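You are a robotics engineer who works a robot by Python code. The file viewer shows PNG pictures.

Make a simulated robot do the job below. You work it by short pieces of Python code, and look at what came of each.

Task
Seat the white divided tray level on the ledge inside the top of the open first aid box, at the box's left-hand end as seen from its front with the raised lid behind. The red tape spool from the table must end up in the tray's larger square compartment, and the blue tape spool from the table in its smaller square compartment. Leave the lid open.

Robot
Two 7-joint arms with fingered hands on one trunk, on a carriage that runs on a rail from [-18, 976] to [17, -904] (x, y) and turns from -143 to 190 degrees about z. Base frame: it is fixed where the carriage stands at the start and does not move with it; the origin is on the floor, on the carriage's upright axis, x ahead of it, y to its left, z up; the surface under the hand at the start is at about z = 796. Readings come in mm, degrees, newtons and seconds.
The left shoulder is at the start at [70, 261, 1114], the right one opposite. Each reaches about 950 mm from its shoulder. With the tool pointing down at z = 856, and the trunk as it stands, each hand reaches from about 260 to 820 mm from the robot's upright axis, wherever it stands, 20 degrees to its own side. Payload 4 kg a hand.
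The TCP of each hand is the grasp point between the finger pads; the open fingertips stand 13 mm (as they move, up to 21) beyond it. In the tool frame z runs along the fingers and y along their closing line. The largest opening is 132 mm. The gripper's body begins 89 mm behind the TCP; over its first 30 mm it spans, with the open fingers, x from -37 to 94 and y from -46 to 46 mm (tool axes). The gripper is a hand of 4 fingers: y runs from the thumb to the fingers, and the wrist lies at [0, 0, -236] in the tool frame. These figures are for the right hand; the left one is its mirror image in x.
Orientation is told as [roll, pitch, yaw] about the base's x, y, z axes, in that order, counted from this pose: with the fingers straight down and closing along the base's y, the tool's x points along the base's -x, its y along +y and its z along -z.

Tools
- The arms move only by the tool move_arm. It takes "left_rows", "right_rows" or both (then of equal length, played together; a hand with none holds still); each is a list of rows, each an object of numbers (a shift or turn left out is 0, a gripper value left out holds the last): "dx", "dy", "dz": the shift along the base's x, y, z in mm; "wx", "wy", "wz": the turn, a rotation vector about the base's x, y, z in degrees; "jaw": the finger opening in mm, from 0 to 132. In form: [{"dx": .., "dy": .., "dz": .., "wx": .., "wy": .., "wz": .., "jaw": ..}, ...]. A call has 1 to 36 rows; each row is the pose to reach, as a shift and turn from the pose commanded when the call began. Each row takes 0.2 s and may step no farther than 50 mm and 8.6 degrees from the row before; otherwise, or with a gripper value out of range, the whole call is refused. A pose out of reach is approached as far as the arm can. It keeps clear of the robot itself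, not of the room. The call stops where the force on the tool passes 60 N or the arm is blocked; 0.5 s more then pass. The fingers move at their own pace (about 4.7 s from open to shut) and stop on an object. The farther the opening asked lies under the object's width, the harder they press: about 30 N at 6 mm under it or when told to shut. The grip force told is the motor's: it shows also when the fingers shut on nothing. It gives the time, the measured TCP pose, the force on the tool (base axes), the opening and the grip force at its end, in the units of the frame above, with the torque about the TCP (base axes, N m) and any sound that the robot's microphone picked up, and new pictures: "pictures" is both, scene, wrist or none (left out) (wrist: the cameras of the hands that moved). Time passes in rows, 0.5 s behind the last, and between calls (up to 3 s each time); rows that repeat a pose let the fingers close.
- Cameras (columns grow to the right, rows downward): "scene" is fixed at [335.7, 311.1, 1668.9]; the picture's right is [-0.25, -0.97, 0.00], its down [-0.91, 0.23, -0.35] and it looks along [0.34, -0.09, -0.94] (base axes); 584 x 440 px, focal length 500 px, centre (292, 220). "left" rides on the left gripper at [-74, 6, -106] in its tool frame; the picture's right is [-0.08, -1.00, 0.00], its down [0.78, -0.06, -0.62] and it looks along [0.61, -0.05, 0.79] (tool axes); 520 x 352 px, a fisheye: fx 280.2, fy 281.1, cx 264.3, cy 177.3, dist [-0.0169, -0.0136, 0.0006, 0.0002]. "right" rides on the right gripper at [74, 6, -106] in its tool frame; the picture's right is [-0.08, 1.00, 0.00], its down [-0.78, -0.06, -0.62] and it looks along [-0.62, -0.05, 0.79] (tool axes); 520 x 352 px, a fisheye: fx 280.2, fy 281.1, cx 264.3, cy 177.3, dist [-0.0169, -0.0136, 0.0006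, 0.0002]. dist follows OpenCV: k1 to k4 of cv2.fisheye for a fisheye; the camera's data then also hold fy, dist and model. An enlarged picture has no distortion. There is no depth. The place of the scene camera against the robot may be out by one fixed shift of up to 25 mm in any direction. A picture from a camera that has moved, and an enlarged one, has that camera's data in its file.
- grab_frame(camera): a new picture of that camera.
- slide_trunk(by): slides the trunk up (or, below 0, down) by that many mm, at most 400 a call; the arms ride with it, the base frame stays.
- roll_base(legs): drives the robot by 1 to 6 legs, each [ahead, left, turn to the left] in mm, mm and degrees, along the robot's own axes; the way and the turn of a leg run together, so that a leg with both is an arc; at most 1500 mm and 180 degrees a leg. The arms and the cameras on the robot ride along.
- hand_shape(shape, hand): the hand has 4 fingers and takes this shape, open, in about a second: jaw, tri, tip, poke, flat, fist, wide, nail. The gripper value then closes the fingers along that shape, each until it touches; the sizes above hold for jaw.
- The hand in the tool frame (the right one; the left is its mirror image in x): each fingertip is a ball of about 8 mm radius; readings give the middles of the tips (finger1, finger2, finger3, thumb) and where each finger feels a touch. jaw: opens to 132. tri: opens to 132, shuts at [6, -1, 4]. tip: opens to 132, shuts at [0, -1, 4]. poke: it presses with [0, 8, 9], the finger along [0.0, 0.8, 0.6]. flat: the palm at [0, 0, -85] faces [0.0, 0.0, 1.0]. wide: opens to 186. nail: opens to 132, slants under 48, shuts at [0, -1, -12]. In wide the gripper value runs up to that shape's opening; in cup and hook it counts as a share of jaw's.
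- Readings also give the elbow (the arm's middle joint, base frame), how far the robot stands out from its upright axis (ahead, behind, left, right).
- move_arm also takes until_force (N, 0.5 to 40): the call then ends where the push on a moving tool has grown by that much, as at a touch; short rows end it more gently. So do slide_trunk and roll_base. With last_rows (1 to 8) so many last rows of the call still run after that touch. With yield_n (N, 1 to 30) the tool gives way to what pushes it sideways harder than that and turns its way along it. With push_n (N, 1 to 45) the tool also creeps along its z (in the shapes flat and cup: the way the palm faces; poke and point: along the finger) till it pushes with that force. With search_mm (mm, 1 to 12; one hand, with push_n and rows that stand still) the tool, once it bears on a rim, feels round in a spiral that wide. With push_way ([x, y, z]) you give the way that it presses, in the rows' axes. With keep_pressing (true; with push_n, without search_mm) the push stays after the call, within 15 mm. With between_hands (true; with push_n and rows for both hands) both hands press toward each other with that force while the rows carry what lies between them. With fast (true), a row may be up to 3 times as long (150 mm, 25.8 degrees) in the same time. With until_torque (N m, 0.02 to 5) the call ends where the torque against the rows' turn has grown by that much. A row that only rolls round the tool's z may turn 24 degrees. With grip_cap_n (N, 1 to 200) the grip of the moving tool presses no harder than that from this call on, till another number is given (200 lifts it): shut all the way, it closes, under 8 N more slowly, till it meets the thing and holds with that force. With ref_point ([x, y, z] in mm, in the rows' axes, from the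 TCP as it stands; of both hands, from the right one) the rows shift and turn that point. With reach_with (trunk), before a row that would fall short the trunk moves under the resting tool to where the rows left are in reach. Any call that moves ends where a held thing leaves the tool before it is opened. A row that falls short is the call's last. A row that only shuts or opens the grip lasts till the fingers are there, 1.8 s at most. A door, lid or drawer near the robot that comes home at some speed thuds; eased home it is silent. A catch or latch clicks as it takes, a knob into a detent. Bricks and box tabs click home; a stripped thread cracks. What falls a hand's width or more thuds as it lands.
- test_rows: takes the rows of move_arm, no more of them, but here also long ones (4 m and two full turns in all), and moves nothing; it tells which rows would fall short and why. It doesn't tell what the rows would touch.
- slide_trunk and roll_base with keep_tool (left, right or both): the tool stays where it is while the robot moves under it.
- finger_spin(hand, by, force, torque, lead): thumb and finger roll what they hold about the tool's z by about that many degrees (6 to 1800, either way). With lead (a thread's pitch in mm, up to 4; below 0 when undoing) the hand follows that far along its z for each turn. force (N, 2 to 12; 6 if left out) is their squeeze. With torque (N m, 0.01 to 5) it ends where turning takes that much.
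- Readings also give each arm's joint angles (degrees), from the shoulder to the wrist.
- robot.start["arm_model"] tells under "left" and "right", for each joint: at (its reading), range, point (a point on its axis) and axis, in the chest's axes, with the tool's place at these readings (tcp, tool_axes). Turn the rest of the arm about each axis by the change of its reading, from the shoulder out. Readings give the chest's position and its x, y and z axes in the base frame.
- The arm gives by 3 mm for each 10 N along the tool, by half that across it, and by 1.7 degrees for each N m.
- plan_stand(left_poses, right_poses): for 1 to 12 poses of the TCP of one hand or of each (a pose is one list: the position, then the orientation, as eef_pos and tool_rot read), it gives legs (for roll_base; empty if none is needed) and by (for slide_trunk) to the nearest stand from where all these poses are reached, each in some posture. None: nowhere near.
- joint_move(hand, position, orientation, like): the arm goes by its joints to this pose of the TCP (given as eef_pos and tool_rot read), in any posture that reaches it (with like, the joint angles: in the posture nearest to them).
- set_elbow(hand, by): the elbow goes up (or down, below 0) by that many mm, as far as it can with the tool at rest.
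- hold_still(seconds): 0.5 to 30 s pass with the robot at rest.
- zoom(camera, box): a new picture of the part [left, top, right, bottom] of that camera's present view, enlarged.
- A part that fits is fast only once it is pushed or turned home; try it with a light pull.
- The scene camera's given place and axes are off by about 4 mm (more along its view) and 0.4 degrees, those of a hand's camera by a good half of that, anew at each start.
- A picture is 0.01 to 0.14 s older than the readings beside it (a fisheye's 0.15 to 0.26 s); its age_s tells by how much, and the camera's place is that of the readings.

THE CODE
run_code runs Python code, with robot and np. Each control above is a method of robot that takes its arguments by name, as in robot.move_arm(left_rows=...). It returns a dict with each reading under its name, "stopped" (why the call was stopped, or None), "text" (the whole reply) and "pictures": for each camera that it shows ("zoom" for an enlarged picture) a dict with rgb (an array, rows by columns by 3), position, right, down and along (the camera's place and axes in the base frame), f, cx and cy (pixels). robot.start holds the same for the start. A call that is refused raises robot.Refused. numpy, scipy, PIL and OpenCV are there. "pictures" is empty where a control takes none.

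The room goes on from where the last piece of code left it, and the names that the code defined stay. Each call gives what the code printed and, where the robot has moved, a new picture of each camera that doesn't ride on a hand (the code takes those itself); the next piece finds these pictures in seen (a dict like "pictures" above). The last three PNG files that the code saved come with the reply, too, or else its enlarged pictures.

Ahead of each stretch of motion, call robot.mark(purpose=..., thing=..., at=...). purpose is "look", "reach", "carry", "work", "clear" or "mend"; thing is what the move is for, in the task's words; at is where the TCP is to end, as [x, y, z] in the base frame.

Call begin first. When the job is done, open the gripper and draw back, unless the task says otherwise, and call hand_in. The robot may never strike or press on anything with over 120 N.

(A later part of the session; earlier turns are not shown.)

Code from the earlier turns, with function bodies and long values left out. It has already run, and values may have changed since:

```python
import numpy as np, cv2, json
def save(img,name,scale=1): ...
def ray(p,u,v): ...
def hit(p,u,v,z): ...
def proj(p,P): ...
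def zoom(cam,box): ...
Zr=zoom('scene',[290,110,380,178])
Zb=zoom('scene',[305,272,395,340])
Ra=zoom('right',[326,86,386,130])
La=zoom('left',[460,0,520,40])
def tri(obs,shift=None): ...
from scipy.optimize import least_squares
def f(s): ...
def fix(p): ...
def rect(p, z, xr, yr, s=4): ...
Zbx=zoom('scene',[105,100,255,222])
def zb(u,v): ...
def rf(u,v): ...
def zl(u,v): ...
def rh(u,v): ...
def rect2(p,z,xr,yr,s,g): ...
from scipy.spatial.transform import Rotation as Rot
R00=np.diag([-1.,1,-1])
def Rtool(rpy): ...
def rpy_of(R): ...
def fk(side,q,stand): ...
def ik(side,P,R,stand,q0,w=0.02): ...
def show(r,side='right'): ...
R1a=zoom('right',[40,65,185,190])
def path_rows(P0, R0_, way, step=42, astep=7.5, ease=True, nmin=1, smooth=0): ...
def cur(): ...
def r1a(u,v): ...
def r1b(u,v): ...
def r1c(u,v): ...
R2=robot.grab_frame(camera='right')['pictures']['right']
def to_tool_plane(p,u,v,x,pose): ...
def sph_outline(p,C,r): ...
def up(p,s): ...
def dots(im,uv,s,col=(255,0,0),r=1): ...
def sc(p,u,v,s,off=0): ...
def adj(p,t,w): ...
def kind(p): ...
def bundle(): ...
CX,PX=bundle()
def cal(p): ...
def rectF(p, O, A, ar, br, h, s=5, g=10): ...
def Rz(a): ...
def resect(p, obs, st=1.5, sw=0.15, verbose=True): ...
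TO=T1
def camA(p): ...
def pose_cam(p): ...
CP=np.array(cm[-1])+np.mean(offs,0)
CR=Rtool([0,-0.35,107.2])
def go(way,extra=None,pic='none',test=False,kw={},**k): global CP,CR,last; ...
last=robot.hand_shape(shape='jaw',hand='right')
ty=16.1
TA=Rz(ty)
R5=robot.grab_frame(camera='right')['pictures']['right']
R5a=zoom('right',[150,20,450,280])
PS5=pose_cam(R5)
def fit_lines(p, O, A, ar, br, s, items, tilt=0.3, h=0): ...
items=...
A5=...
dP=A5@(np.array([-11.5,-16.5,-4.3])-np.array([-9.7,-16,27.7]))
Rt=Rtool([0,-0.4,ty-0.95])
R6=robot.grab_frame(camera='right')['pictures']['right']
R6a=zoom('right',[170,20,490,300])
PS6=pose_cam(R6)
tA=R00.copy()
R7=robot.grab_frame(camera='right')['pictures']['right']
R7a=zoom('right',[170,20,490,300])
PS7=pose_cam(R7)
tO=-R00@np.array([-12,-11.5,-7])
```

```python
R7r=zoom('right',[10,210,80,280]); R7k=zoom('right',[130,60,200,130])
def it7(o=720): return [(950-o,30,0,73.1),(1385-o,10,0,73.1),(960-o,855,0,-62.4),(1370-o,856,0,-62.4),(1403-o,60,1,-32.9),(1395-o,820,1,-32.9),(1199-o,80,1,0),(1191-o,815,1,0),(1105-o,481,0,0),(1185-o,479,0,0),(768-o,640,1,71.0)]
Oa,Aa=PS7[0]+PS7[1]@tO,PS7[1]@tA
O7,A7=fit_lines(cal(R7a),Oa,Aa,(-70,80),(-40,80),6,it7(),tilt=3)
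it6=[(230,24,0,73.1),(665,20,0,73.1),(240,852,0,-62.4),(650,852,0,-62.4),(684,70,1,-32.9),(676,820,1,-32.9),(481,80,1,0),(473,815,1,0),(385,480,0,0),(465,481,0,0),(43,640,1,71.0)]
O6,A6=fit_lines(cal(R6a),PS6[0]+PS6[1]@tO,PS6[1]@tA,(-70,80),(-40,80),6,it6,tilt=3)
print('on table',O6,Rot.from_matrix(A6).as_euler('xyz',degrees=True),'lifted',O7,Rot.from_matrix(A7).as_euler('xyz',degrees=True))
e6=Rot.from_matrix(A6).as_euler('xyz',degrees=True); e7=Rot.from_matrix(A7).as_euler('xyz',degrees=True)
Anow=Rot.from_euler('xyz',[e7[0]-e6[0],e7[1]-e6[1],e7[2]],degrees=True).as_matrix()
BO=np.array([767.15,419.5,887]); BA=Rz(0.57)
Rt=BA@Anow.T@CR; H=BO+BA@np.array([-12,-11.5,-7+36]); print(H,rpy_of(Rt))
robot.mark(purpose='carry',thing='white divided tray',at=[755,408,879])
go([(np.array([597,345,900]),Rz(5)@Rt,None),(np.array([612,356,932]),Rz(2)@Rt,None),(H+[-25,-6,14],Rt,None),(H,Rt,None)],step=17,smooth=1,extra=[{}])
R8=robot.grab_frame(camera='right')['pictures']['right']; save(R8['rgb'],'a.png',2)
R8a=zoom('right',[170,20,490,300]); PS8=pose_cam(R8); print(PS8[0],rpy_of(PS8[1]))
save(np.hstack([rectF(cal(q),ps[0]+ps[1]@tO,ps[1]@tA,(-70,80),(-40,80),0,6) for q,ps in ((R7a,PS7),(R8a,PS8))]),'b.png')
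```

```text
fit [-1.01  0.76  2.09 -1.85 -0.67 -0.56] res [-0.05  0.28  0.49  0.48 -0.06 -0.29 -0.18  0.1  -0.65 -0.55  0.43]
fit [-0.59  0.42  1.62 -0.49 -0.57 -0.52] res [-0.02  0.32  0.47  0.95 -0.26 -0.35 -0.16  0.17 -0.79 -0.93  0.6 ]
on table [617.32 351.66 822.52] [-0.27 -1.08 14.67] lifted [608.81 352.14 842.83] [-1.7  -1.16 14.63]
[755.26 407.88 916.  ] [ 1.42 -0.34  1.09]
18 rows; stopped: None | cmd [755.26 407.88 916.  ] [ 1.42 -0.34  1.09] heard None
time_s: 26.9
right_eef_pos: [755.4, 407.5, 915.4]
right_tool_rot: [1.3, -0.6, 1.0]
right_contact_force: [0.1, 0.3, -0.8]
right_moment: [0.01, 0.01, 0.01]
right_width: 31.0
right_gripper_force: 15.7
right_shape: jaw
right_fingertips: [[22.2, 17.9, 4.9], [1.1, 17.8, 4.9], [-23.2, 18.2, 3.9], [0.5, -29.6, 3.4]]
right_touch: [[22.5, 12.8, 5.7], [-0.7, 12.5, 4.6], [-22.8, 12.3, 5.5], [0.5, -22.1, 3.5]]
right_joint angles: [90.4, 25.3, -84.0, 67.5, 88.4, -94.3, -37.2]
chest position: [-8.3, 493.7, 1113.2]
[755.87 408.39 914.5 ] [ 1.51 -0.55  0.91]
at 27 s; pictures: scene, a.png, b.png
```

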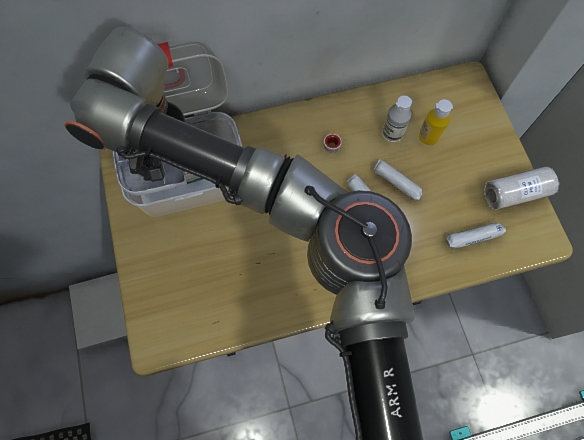

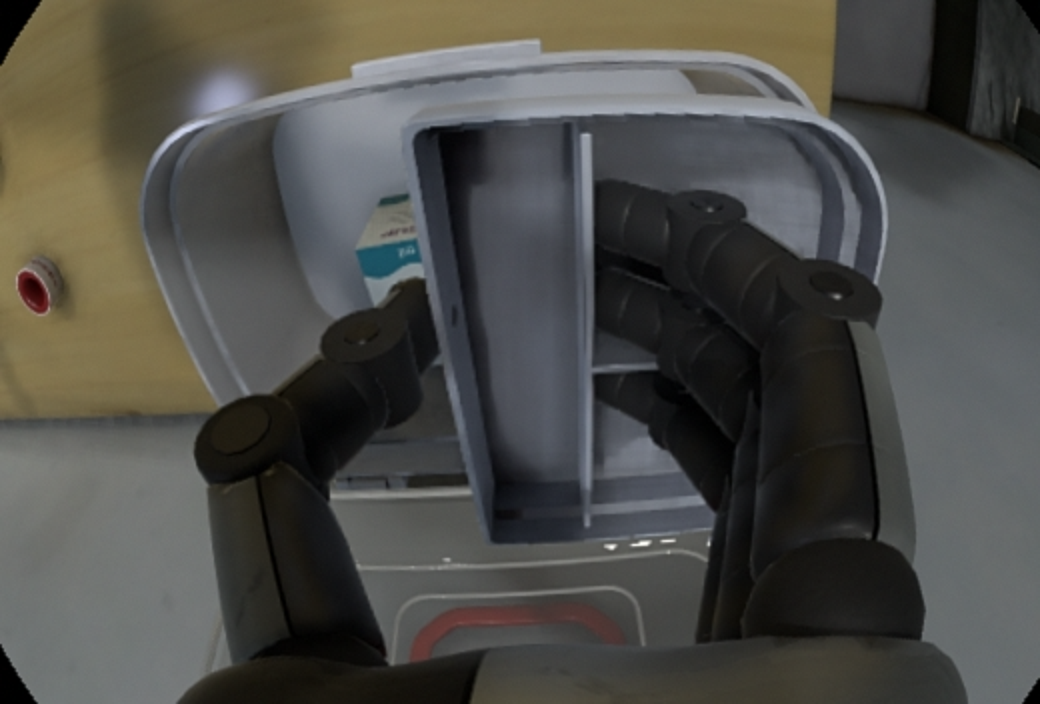

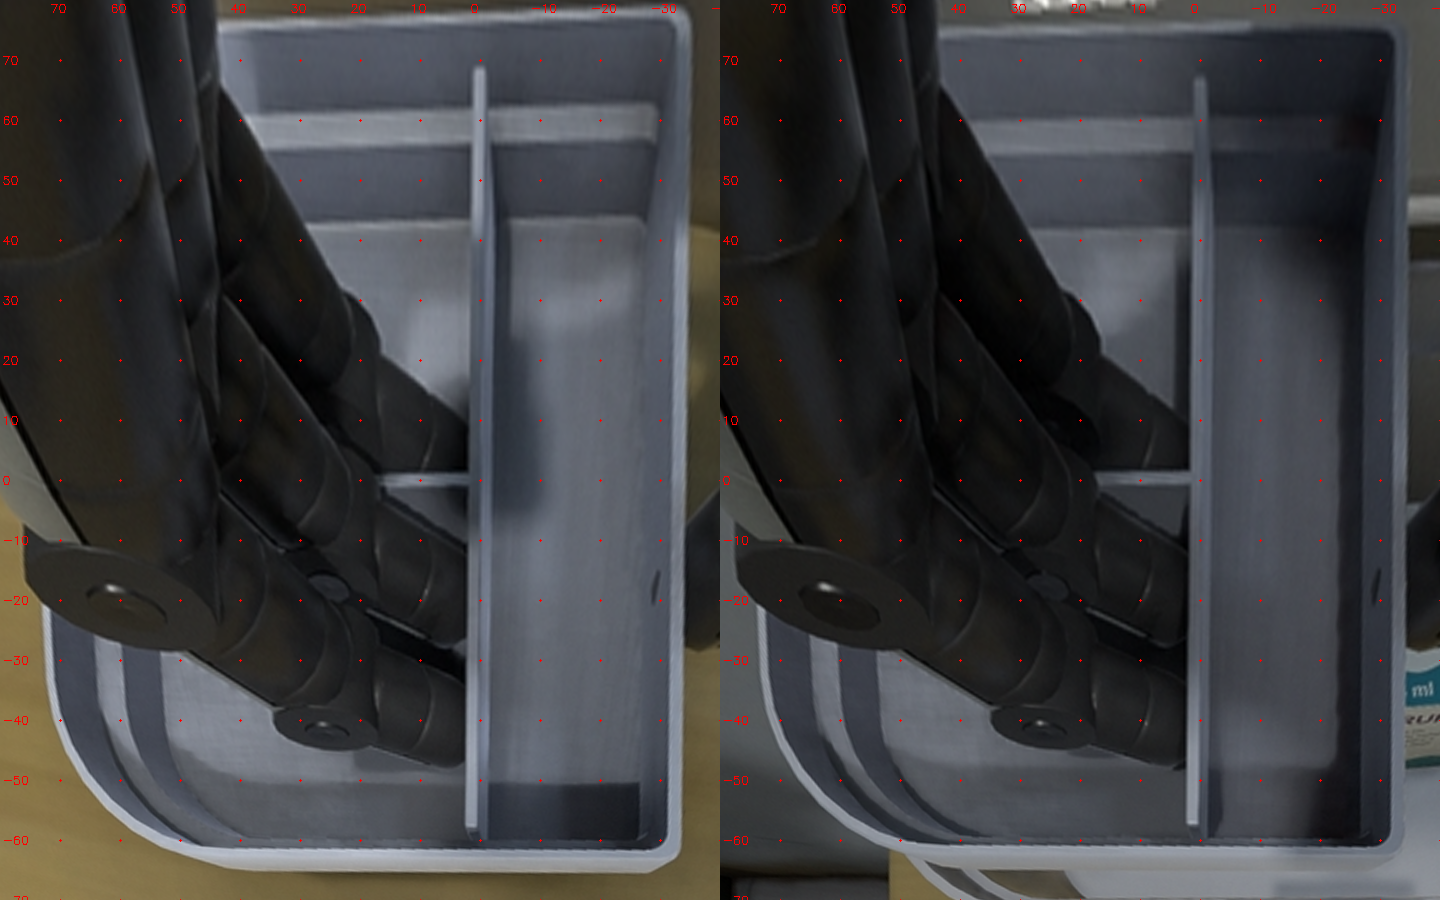

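```python
o=720
it8=[(950-o,34,0,73.1),(1385-o,28,0,73.1),(960-o,851,0,-62.4),(1370-o,852,0,-62.4),(1402-o,70,1,-32.9),(1396-o,820,1,-32.9),(1200-o,90,1,0),(1192-o,815,1,0),(1105-o,479,0,0),(1185-o,479,0,0),(764-o,640,1,71.0)]
O8,A8=fit_lines(cal(R8a),PS8[0]+PS8[1]@tO,PS8[1]@tA,(-70,80),(-40,80),6,it8,tilt=3)
print(O8,Rot.from_matrix(A8).as_euler('xyz',degrees=True))
R8b=zoom('right',[160,10,420,90]); R8c=zoom('right',[60,10,280,260]); R8r=zoom('right',[0,115,60,175])
a=rectF(cal(R8b),np.zeros(3),np.eye(3),(688,735),(340,505),887,8); b=rectF(cal(Zbx),np.zeros(3),np.eye(3),(688,735),(340,505),887,8); c=rectF(cal(R1a),np.zeros(3),np.eye(3),(688,735),(340,505),887,8)
save(np.vstack([a,b,c]),'a.png')
save(np.hstack([rectF(cal(q),np.zeros(3),np.eye(3),(688,860),(275,400),887,5) for q in (R8c,Zbx)]),'b.png')
Z8=zoom('scene',[110,140,210,215]); save(Z8['rgb'],'c.png',2)
```

```text
fit [-0.45  0.53  1.5  -0.73  0.11 -0.53] res [ 0.01  0.21  0.4   0.64 -0.22 -0.31 -0.04  0.17 -0.62 -0.64  0.41]
[767.14 420.38 923.42] [ 0.78 -0.44  0.38]
at 27 s; pictures: a.png, b.png, c.png
```

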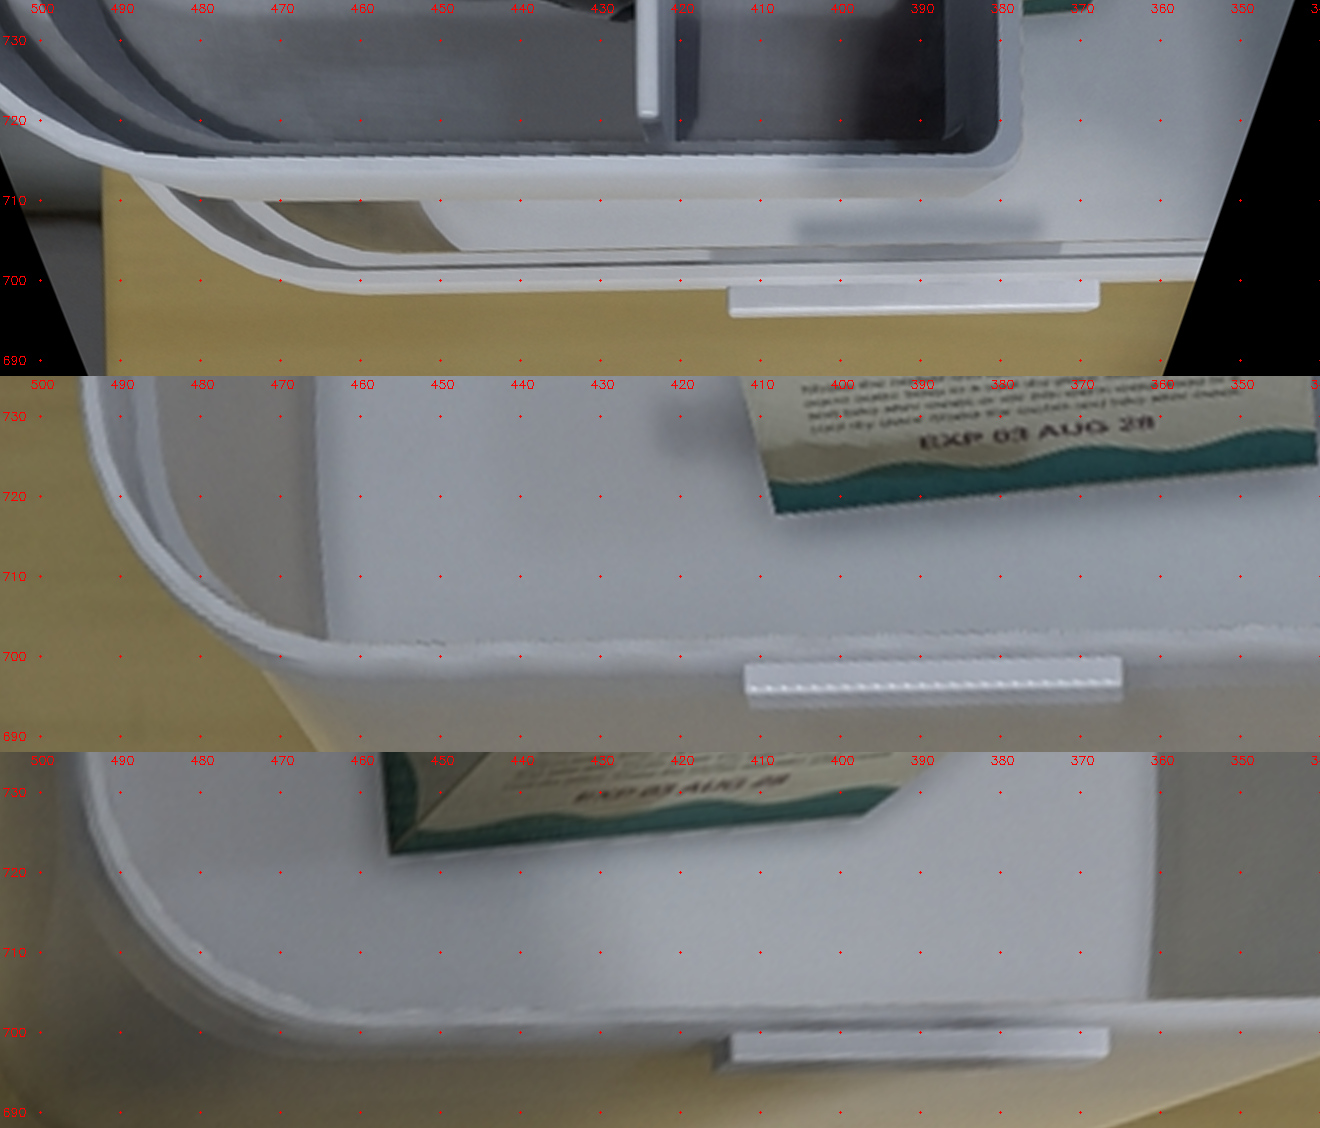

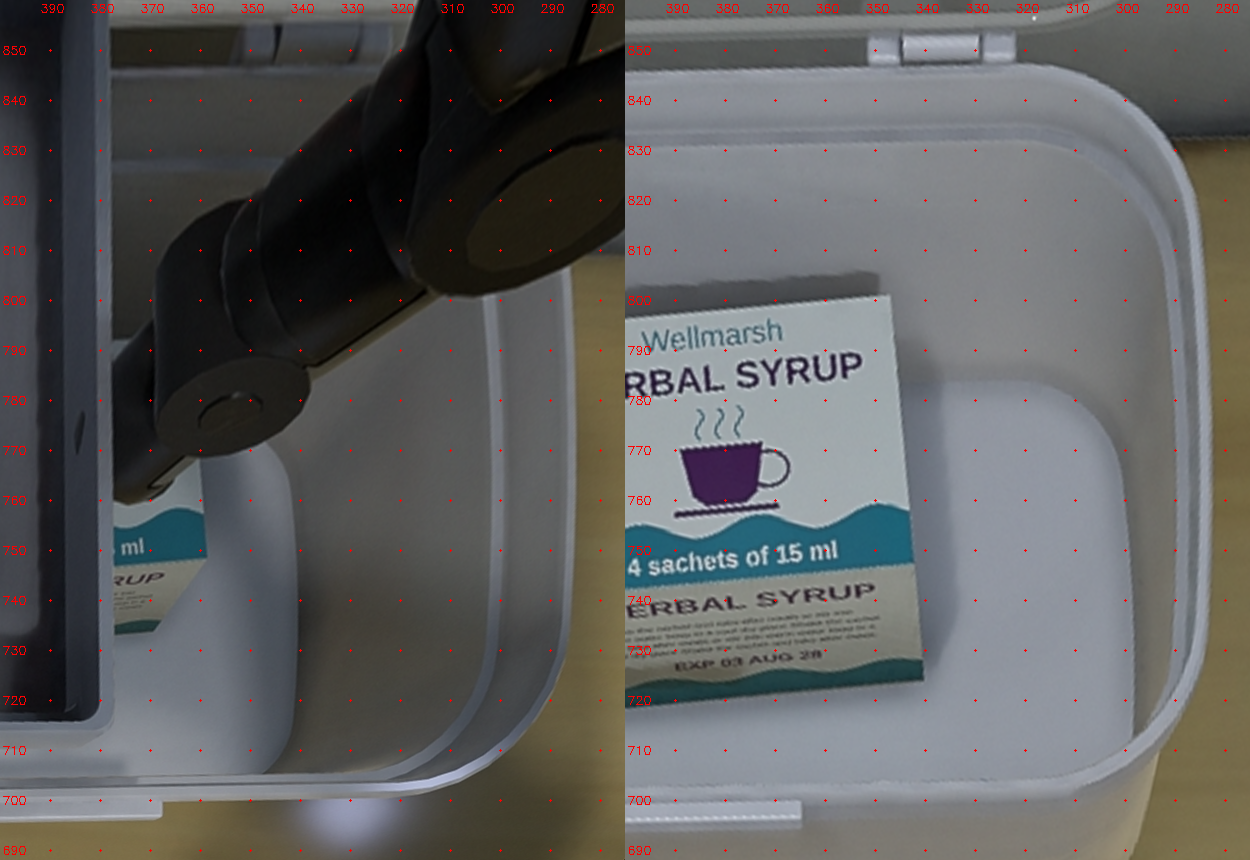

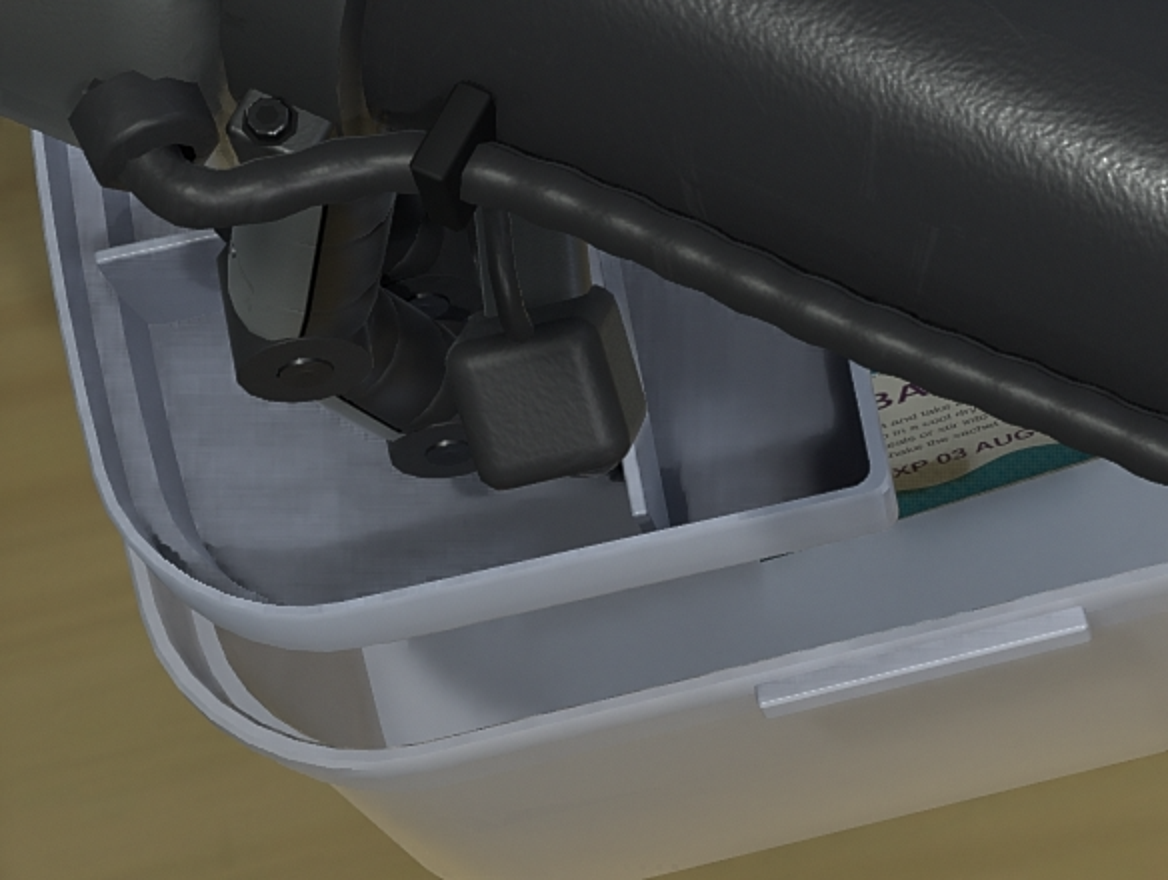

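```python
def rows_abs(plist):
    out=[]
    for P,R,j in plist:
        d=np.array(P)-CP; w=np.degrees(Rot.from_matrix(R@CR.T).as_rotvec())
        row=dict(zip(('dx','dy','dz','wx','wy','wz'),map(float,np.r_[d,w])))
        if j is not None: row['jaw']=float(j)
        out.append(row)
    return out
def run(plist,**kw):
    global CP,CR,last
    last=robot.move_arm(right_rows=rows_abs(plist),**kw)
    if last['stopped'] is None and 'touch' not in last['text'].split('time_s')[0]: CP=np.array(plist[-1][0],float); CR=plist[-1][1]
    else: CP,CR=cur()
    print('stopped:',last['stopped'],'| cmd',CP,rpy_of(CR),'heard',last.get('heard'))
    print('\n'.join(l for l in last['text'].split('\n') if not l.startswith(('left','trunk','robot x','stands','chest axes','right joints','right_elbow'))))
Rt=Rot.from_rotvec(np.radians([-0.7,-0.5,0.55])).as_matrix()@CR
B=CP+[-0.3,0.9,0]
robot.mark(purpose='carry',thing='white divided tray',at=(B+[0,0,-36]).round(1).tolist())
dz=[4,9,14,18,21,23.5,26,28,30,32,33.5,35,36.2,37.4,38.6,39.8,41]
run([(B-[0,0,d],Rt,None) for d in dz],until_force=3)
R9=robot.grab_frame(camera='right')['pictures']['right']; save(R9['rgb'],'a.png',2); print(pose_cam(R9)[0])
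R9b=zoom('right',[180,20,460,130]); save(R9b['rgb'],'b.png',2)
Z9=zoom('scene',[110,140,210,215]); save(Z9['rgb'],'c.png',2)
```

```text
stopped: None | cmd [754.96 408.78 875.  ] [ 0.71 -0.82  1.64] heard None
time_s: 30.8
right_eef_pos: [754.0, 409.5, 875.6]
right_tool_rot: [0.8, -1.0, 1.4]
right_contact_force: [0.3, -0.2, 0.9]
right_moment: [-0.04, 0.02, 0.02]
right_width: 30.4
right_gripper_force: 16.2
right_shape: jaw
right_fingertips: [[22.2, 17.9, 4.9], [1.1, 17.8, 4.9], [-23.2, 18.2, 3.9], [0.3, -29.1, 4.1]]
right_touch: [[23.1, 12.7, 5.4], [0.2, 11.5, 5.0], [-22.5, 13.0, 5.3], [-0.3, -23.5, 2.3]]
right_joint angles: [87.0, 25.5, -84.9, 68.6, 85.8, -91.4, -37.0]
chest position: [-8.2, 493.8, 1113.2]
[753.69 409.22 874.35]
at 31 s; pictures: scene, a.png, b.png, c.png
```

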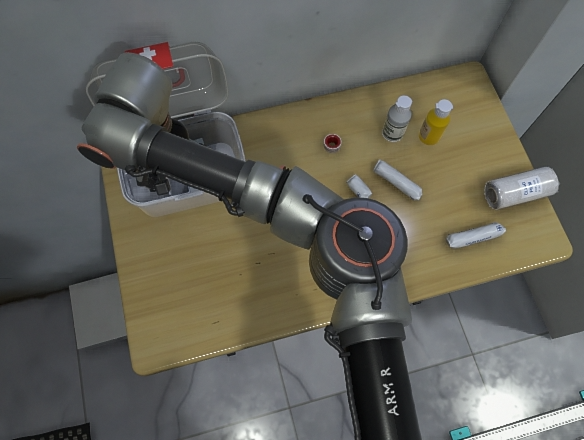

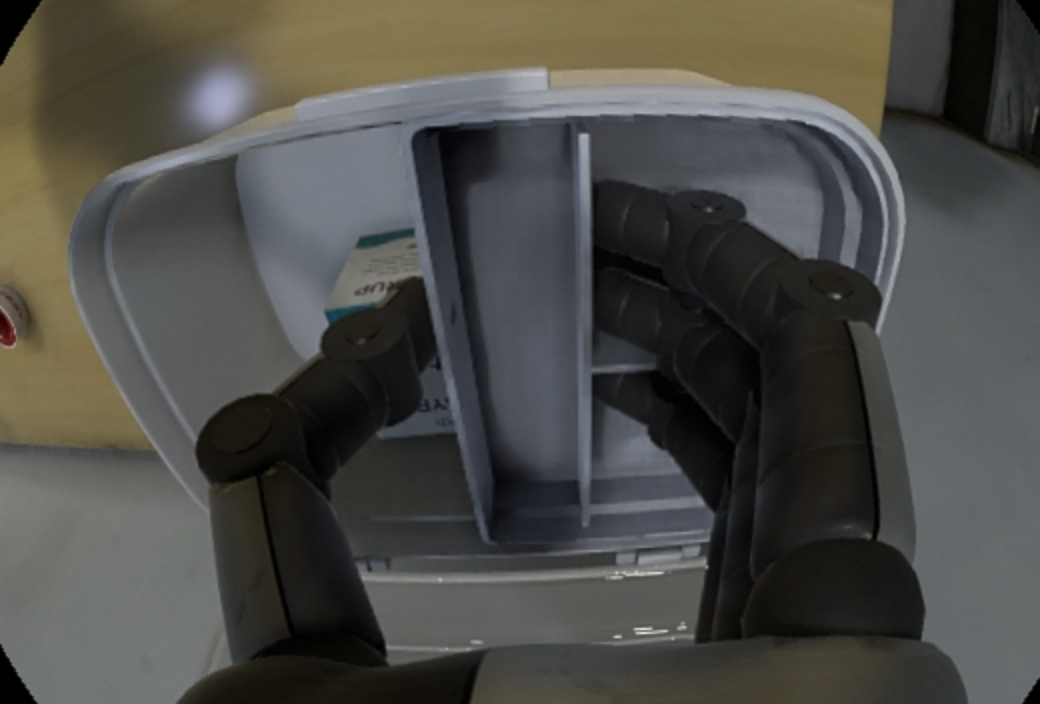

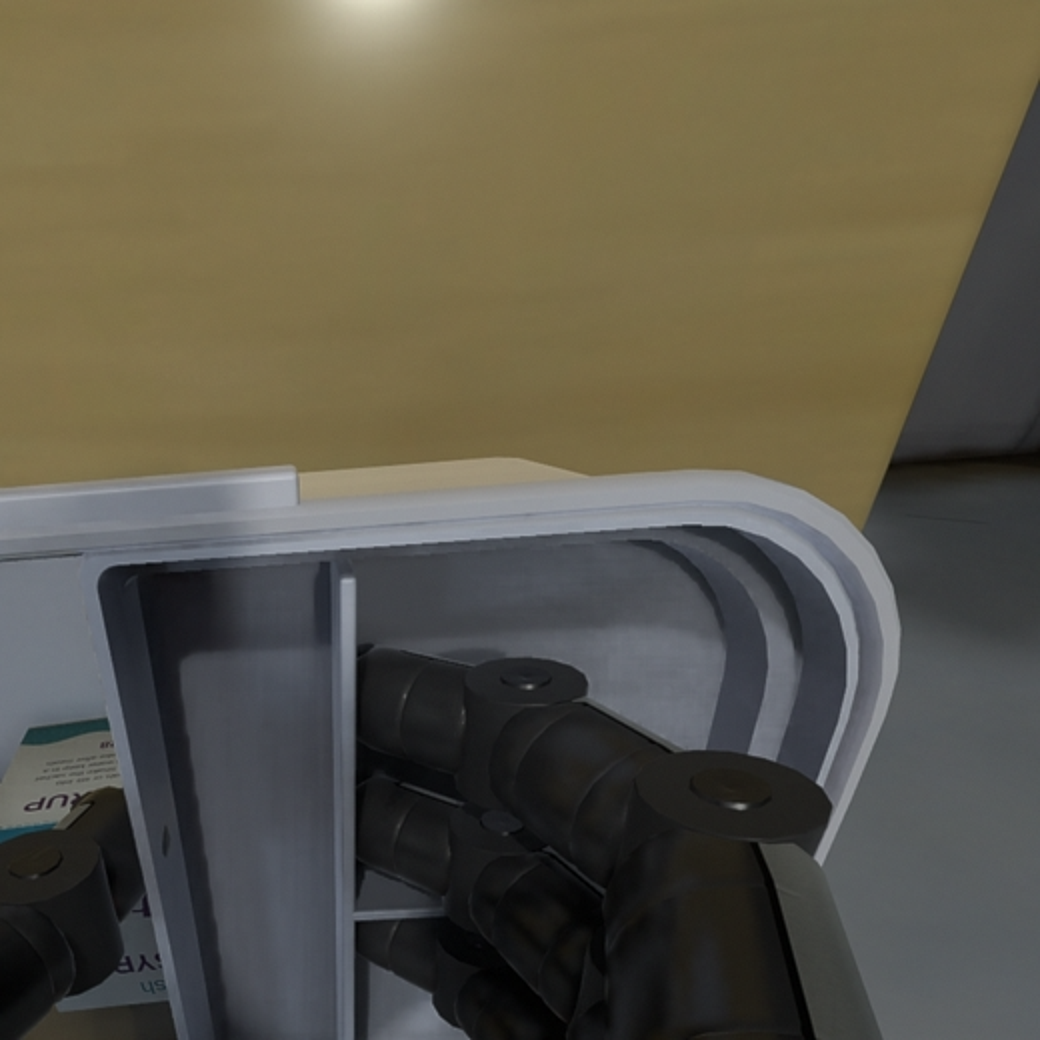

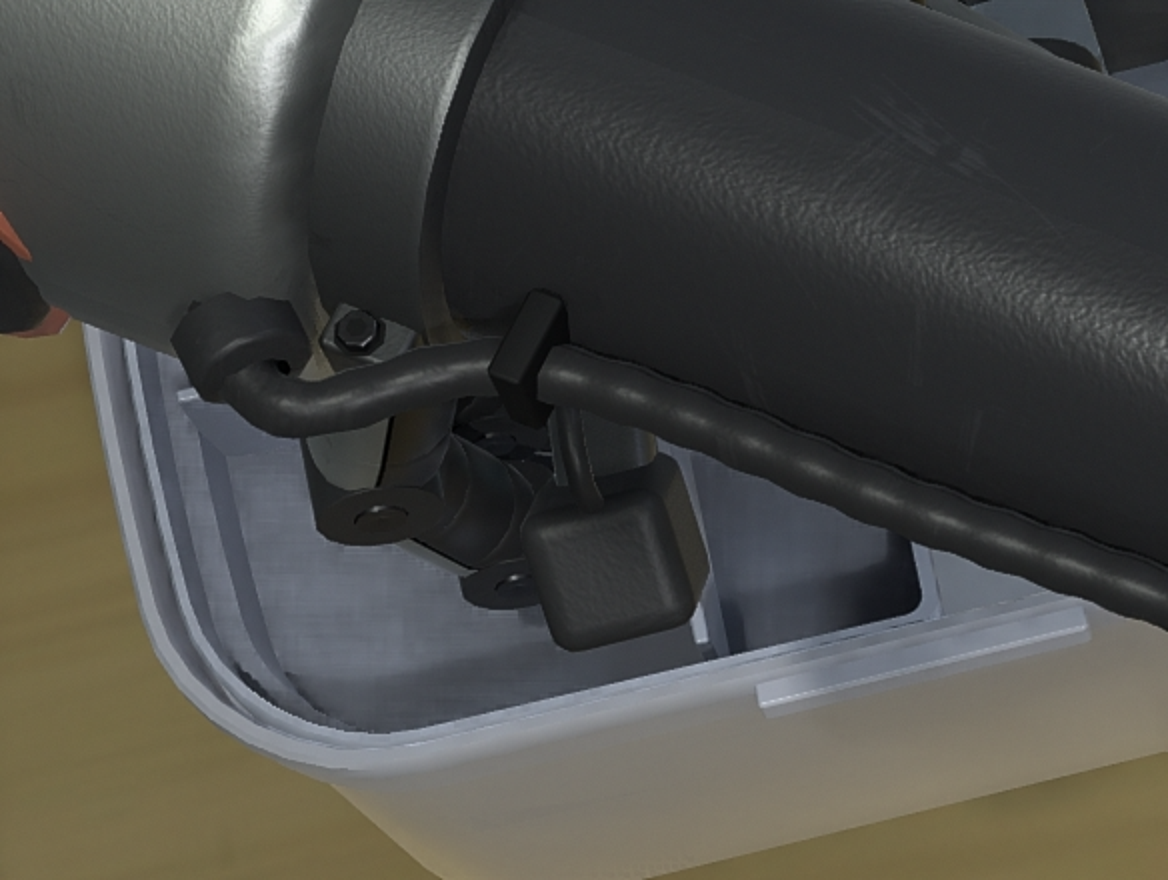

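```python
B=CP.copy()
run([(B+[0,min(d,1)*0.5,-d],CR,None) for d in (0.8,1.6,2.4,3.2,3.2,3.2)],until_force=2.5)
R10=robot.grab_frame(camera='right')['pictures']['right']; print(pose_cam(R10)[0]); PS10=pose_cam(R10)
R10a=zoom('right',[170,20,490,300]); Z10=zoom('scene',[110,140,210,215])
save(np.hstack([rectF(cal(R10a),np.zeros(3),np.eye(3),(690,860),(375,505),882,5),rectF(cal(Z10),np.zeros(3),np.eye(3),(690,860),(375,505),882,5)]),'a.png')
save(np.hstack([rectF(cal(q),ps[0]+ps[1]@tO,ps[1]@tA,(-70,80),(-40,80),0,6) for q,ps in ((R8a,PS8),(R10a,PS10))]),'b.png')
```

```text
stopped: stopped in row 4 (right hand): the force on the tool changed by as much as was asked; the commanded pose now lies on the row's line, as far along as the tool got | cmd [754.2 409.4 875.6] [ 0.7 -0.8  1.5] heard None
time_s: 32.1
right_eef_pos: [754.2, 409.4, 875.6]
right_tool_rot: [0.7, -0.8, 1.5]
right_contact_force: [0.1, 0.1, 0.5]
right_moment: [-0.04, 0.04, 0.0]
right_width: 30.4
right_gripper_force: 15.6
right_shape: jaw
right_fingertips: [[22.2, 17.9, 4.9], [1.1, 17.8, 4.9], [-23.2, 18.2, 3.9], [0.3, -29.1, 4.1]]
right_touch: [[23.2, 12.4, 5.2], [-0.8, 12.3, 5.3], [-23.2, 12.1, 4.7], [-0.3, -23.4, 2.3]]
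right_joint angles: [87.0, 25.4, -84.8, 68.5, 85.7, -91.5, -37.0]
chest position: [-8.4, 493.7, 1113.1]
stopped in row 4 (right hand): the force on the tool changed by as much as was asked; the commanded pose now lies on the row's line, as far along as the tool got
[753.9  409.1  874.37]
at 32 s; pictures: scene, a.png, b.png
```

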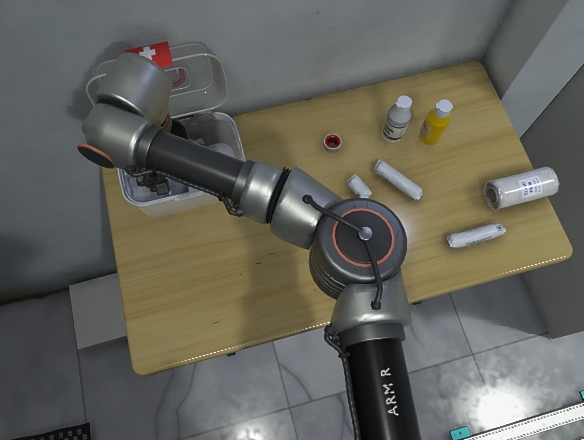

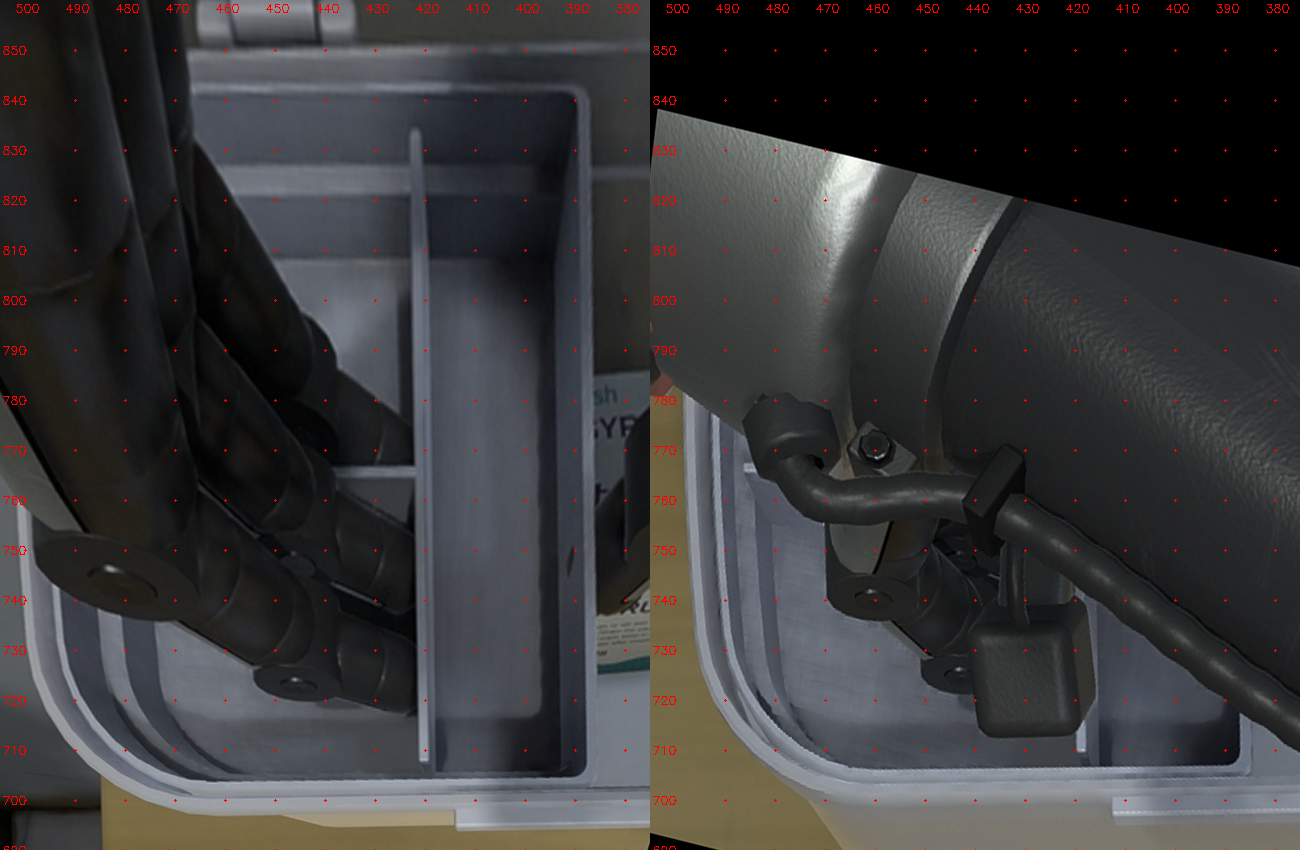

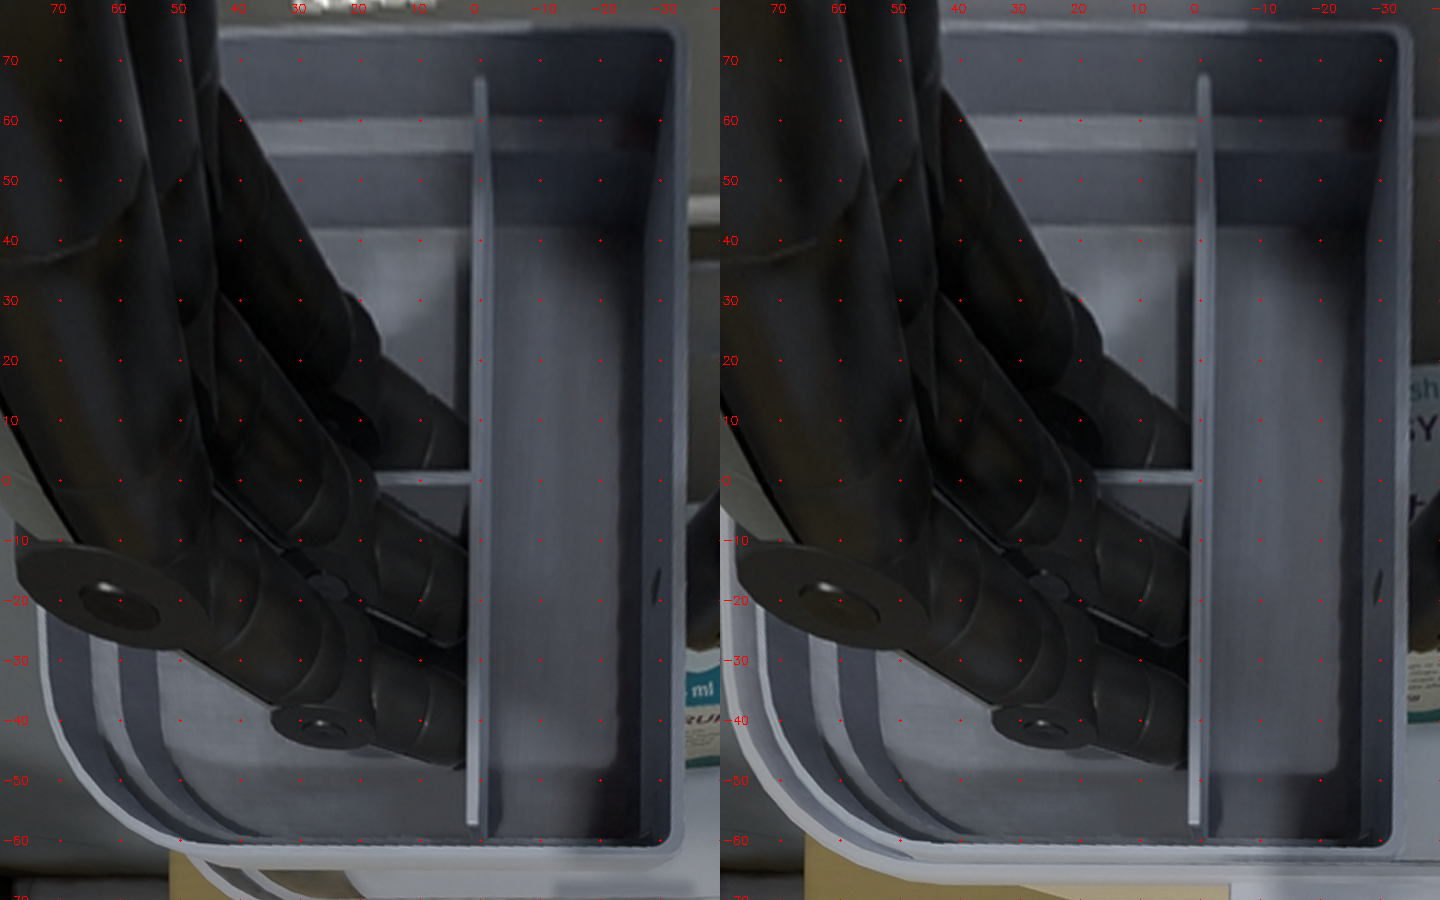

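```python
CP=np.array([754.4,409.2,875.0]); CR=Rtool([0.72,-0.85,1.55])
robot.mark(purpose='clear',thing='white divided tray',at=[750,330,935])
run([(CP,CR,54)])
P0=CP.copy()
R11=robot.grab_frame(camera='right')['pictures']['right']; save(R11['rgb'],'a.png',2)
if last['right_width']>48:
    go([(P0+[0,0,36],CR,None),(P0+[-2,-15,54],Rtool([0,-2,5]),None),(np.array([750,330,938]),Rtool([0,-6,16]),None)],step=16,smooth=1,extra=[{}])
R12=robot.grab_frame(camera='right')['pictures']['right']; save(R12['rgb'],'b.png',2)
```

```text
stopped: None | cmd [754.4 409.2 875. ] [ 0.72 -0.85  1.55] heard None
time_s: 33.5
right_eef_pos: [754.3, 409.4, 875.3]
right_tool_rot: [0.8, -0.9, 1.5]
right_contact_force: [0.1, 0.0, 0.4]
right_mean force: [-0.23, -0.14, 0.73]
right_moment: [0.03, 0.0, 0.01]
right_width: 54.6
right_gripper_force: 0.1
right_shape: jaw
right_fingertips: [[23.3, 33.6, 5.1], [0.2, 34.6, 5.3], [-22.9, 34.1, 5.5], [0.4, -38.1, 4.2]]
right_joint angles: [87.0, 25.5, -84.8, 68.5, 85.8, -91.4, -37.1]
chest position: [-8.2, 493.7, 1113.2]
10 rows; stopped: None | cmd [750. 330. 938.] [ 0. -6. 16.] heard None
time_s: 35.7
right_eef_pos: [751.9, 329.5, 936.7]
right_tool_rot: [-0.1, -6.2, 16.2]
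right_contact_force: [-0.4, 0.2, -0.1]
right_moment: [-0.01, -0.01, -0.01]
right_width: 54.4
right_gripper_force: 0.0
right_shape: jaw
right_fingertips: [[23.3, 33.6, 5.1], [0.2, 34.6, 5.3], [-22.9, 34.1, 5.5], [-0.1, -36.7, 4.1]]
right_joint angles: [90.8, 38.4, -82.8, 81.2, 85.5, -92.8, -52.0]
chest position: [-9.8, 494.2, 1115.6]
at 36 s; pictures: scene, a.png, b.png
```

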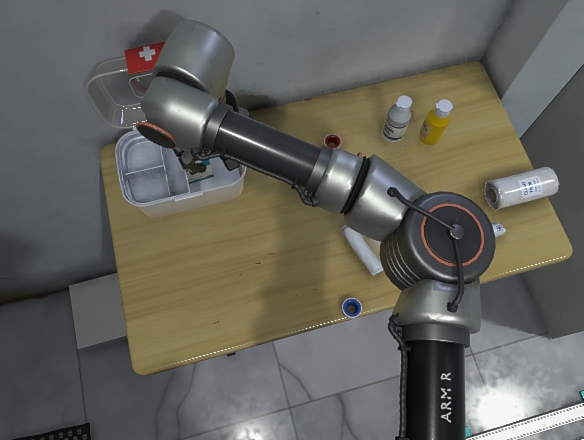

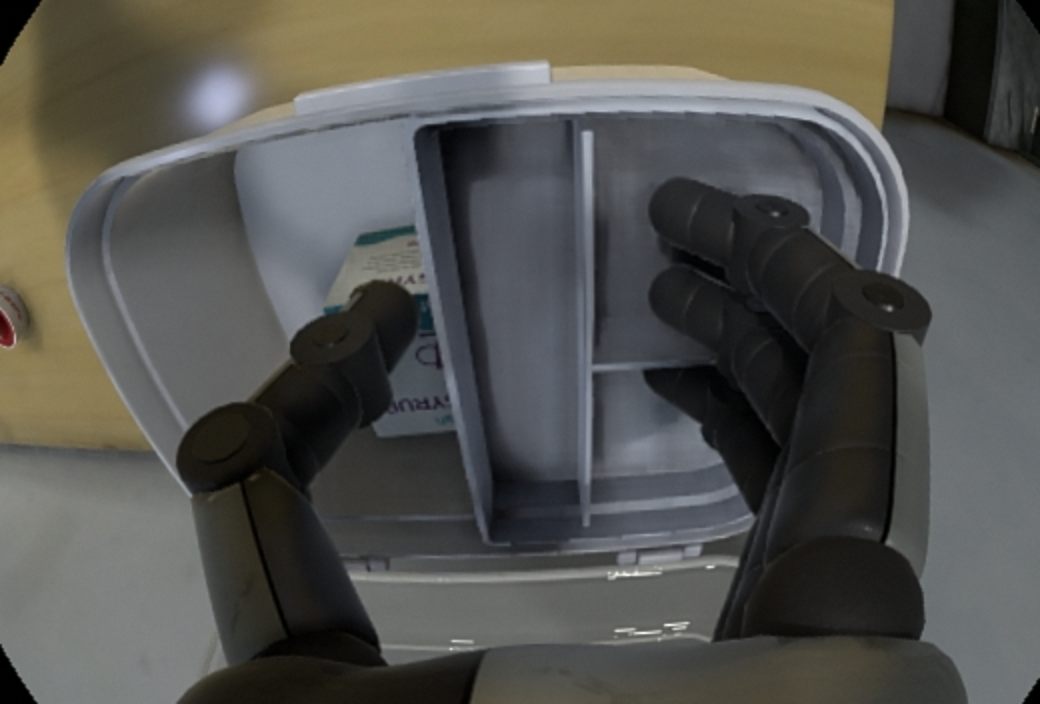

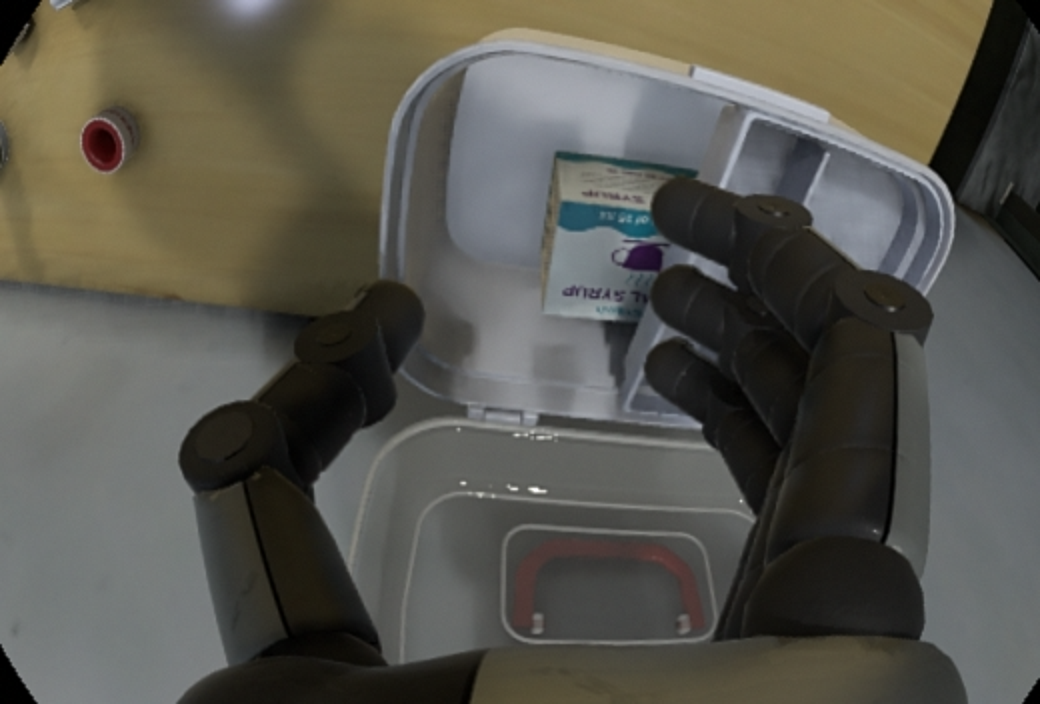

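```python
R12r=zoom('right',[28,45,82,97]); Z12=zoom('scene',[108,120,205,212])
def colmask(p,col):
    im=cv2.GaussianBlur(p['rgb'].astype(np.float32),(0,0),1.0); r_,g_,b_=im[...,0],im[...,1],im[...,2]
    m=((r_-g_)/(r_+g_+1)>0.24) if col=='red' else ((b_-r_)/(b_+r_+1)>0.24)
    cs,_=cv2.findContours(m.astype(np.uint8),cv2.RETR_EXTERNAL,cv2.CHAIN_APPROX_NONE); c=max(cs,key=cv2.contourArea)[:,0,:]
    return c[::max(1,len(c)//60)].astype(float)
def circ(p,col,z):
    Q=np.array([hit(p,u,v,z)[:2] for u,v in colmask(p,col)])
    s=least_squares(lambda x:np.linalg.norm(Q-x[:2],axis=1)-x[2],np.r_[Q.mean(0),15],loss='soft_l1',f_scale=0.3); return s.x,np.std(s.fun)
for z in (812,814,816):
    print(z)
    for n,q in (('scene',Zr),('R0',Ra),('R7',R7r),('R8',R8r),('R12',R12r)): print('  red',n,*circ(cal(q),'red',z))
for z in (814,816):
    for n,q in (('scene',Zb),('L0',La)): print(z,'  blue',n,*circ(cal(q),'blue',z))
save(np.hstack([R7r['rgb'],R12r['rgb']]),'a.png',1.4)
save(rectF(cal(Z12),np.zeros(3),np.eye(3),(690,860),(375,505),881,6),'b.png')
for n,u,v,x in [('f dip',773,210,33),('f pip',882,296,34),('t dip',335,338,11),('t pip',226,438,12)]:
    print(n,to_tool_plane(cal(R12),(u+.5)/2-.5,(v+.5)/2-.5,x,pose_cam(R12)))
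for n,u,v,x in [('f dip',703,305,10),('f pip',805,398,11),('t dip',379,328,11),('t pip',262,427,12),('u dip',945,242,33),('u pip',937,315,34)]:
    print(n,to_tool_plane(cal(R2),(u+.5)/2-.5,(v+.5)/2-.5,x,pose_cam(R2)))
```

```text
812
  red scene [779.03 110.45  15.03] 0.09150736372823749
  red R0 [779.26 112.04  15.3 ] 0.06220707986982589
  red R7 [783.7  104.28  15.1 ] 0.25435124355661787
  red R8 [778.57 106.28  15.34] 0.09645977971946305
  red R12 [780.34 107.72  15.36] 0.07390674722788688
814
  red scene [777.98 110.93  15.  ] 0.09128910879216366
  red R0 [778.31 111.38  15.23] 0.061886656089547756
  red R7 [779.8  107.59  14.87] 0.25048357396239446
  red R8 [777.64 109.13  15.2 ] 0.09555164795913156
  red R12 [779.33 109.52  15.23] 0.07325221672442774
816
  red scene [776.92 111.41  14.96] 0.0910708539623193
  red R0 [777.37 110.72  15.15] 0.06156623231929717
  red R7 [775.9  110.9   14.64] 0.24661591336628927
  red R8 [776.71 111.98  15.05] 0.09464351729558385
  red R12 [778.33 111.31  15.09] 0.07259768934614479
814   blue scene [464.65 165.85  15.07] 0.07581116763354294
814   blue L0 [463.85 164.78  14.78] 0.20922486483390162
816   blue scene [464.35 166.19  15.03] 0.07562990429195174
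816   blue L0 [463.39 166.65  14.68] 0.20778267928563068
f dip [ 33.    47.8  -17.15]
f pip [ 34.    53.99 -49.37]
t dip [ 11.   -41.6  -19.78]
t pip [ 12.   -55.28 -49.69]
f dip [ 10.    36.15 -14.52]
f pip [ 11.    47.41 -45.74]
t dip [ 11.   -32.16 -17.3 ]
t pip [ 12.   -48.3  -46.94]
u dip [ 33.    83.47 -29.08]
u pip [ 34.    61.87 -54.69]
at 36 s; pictures: a.png, b.png
```

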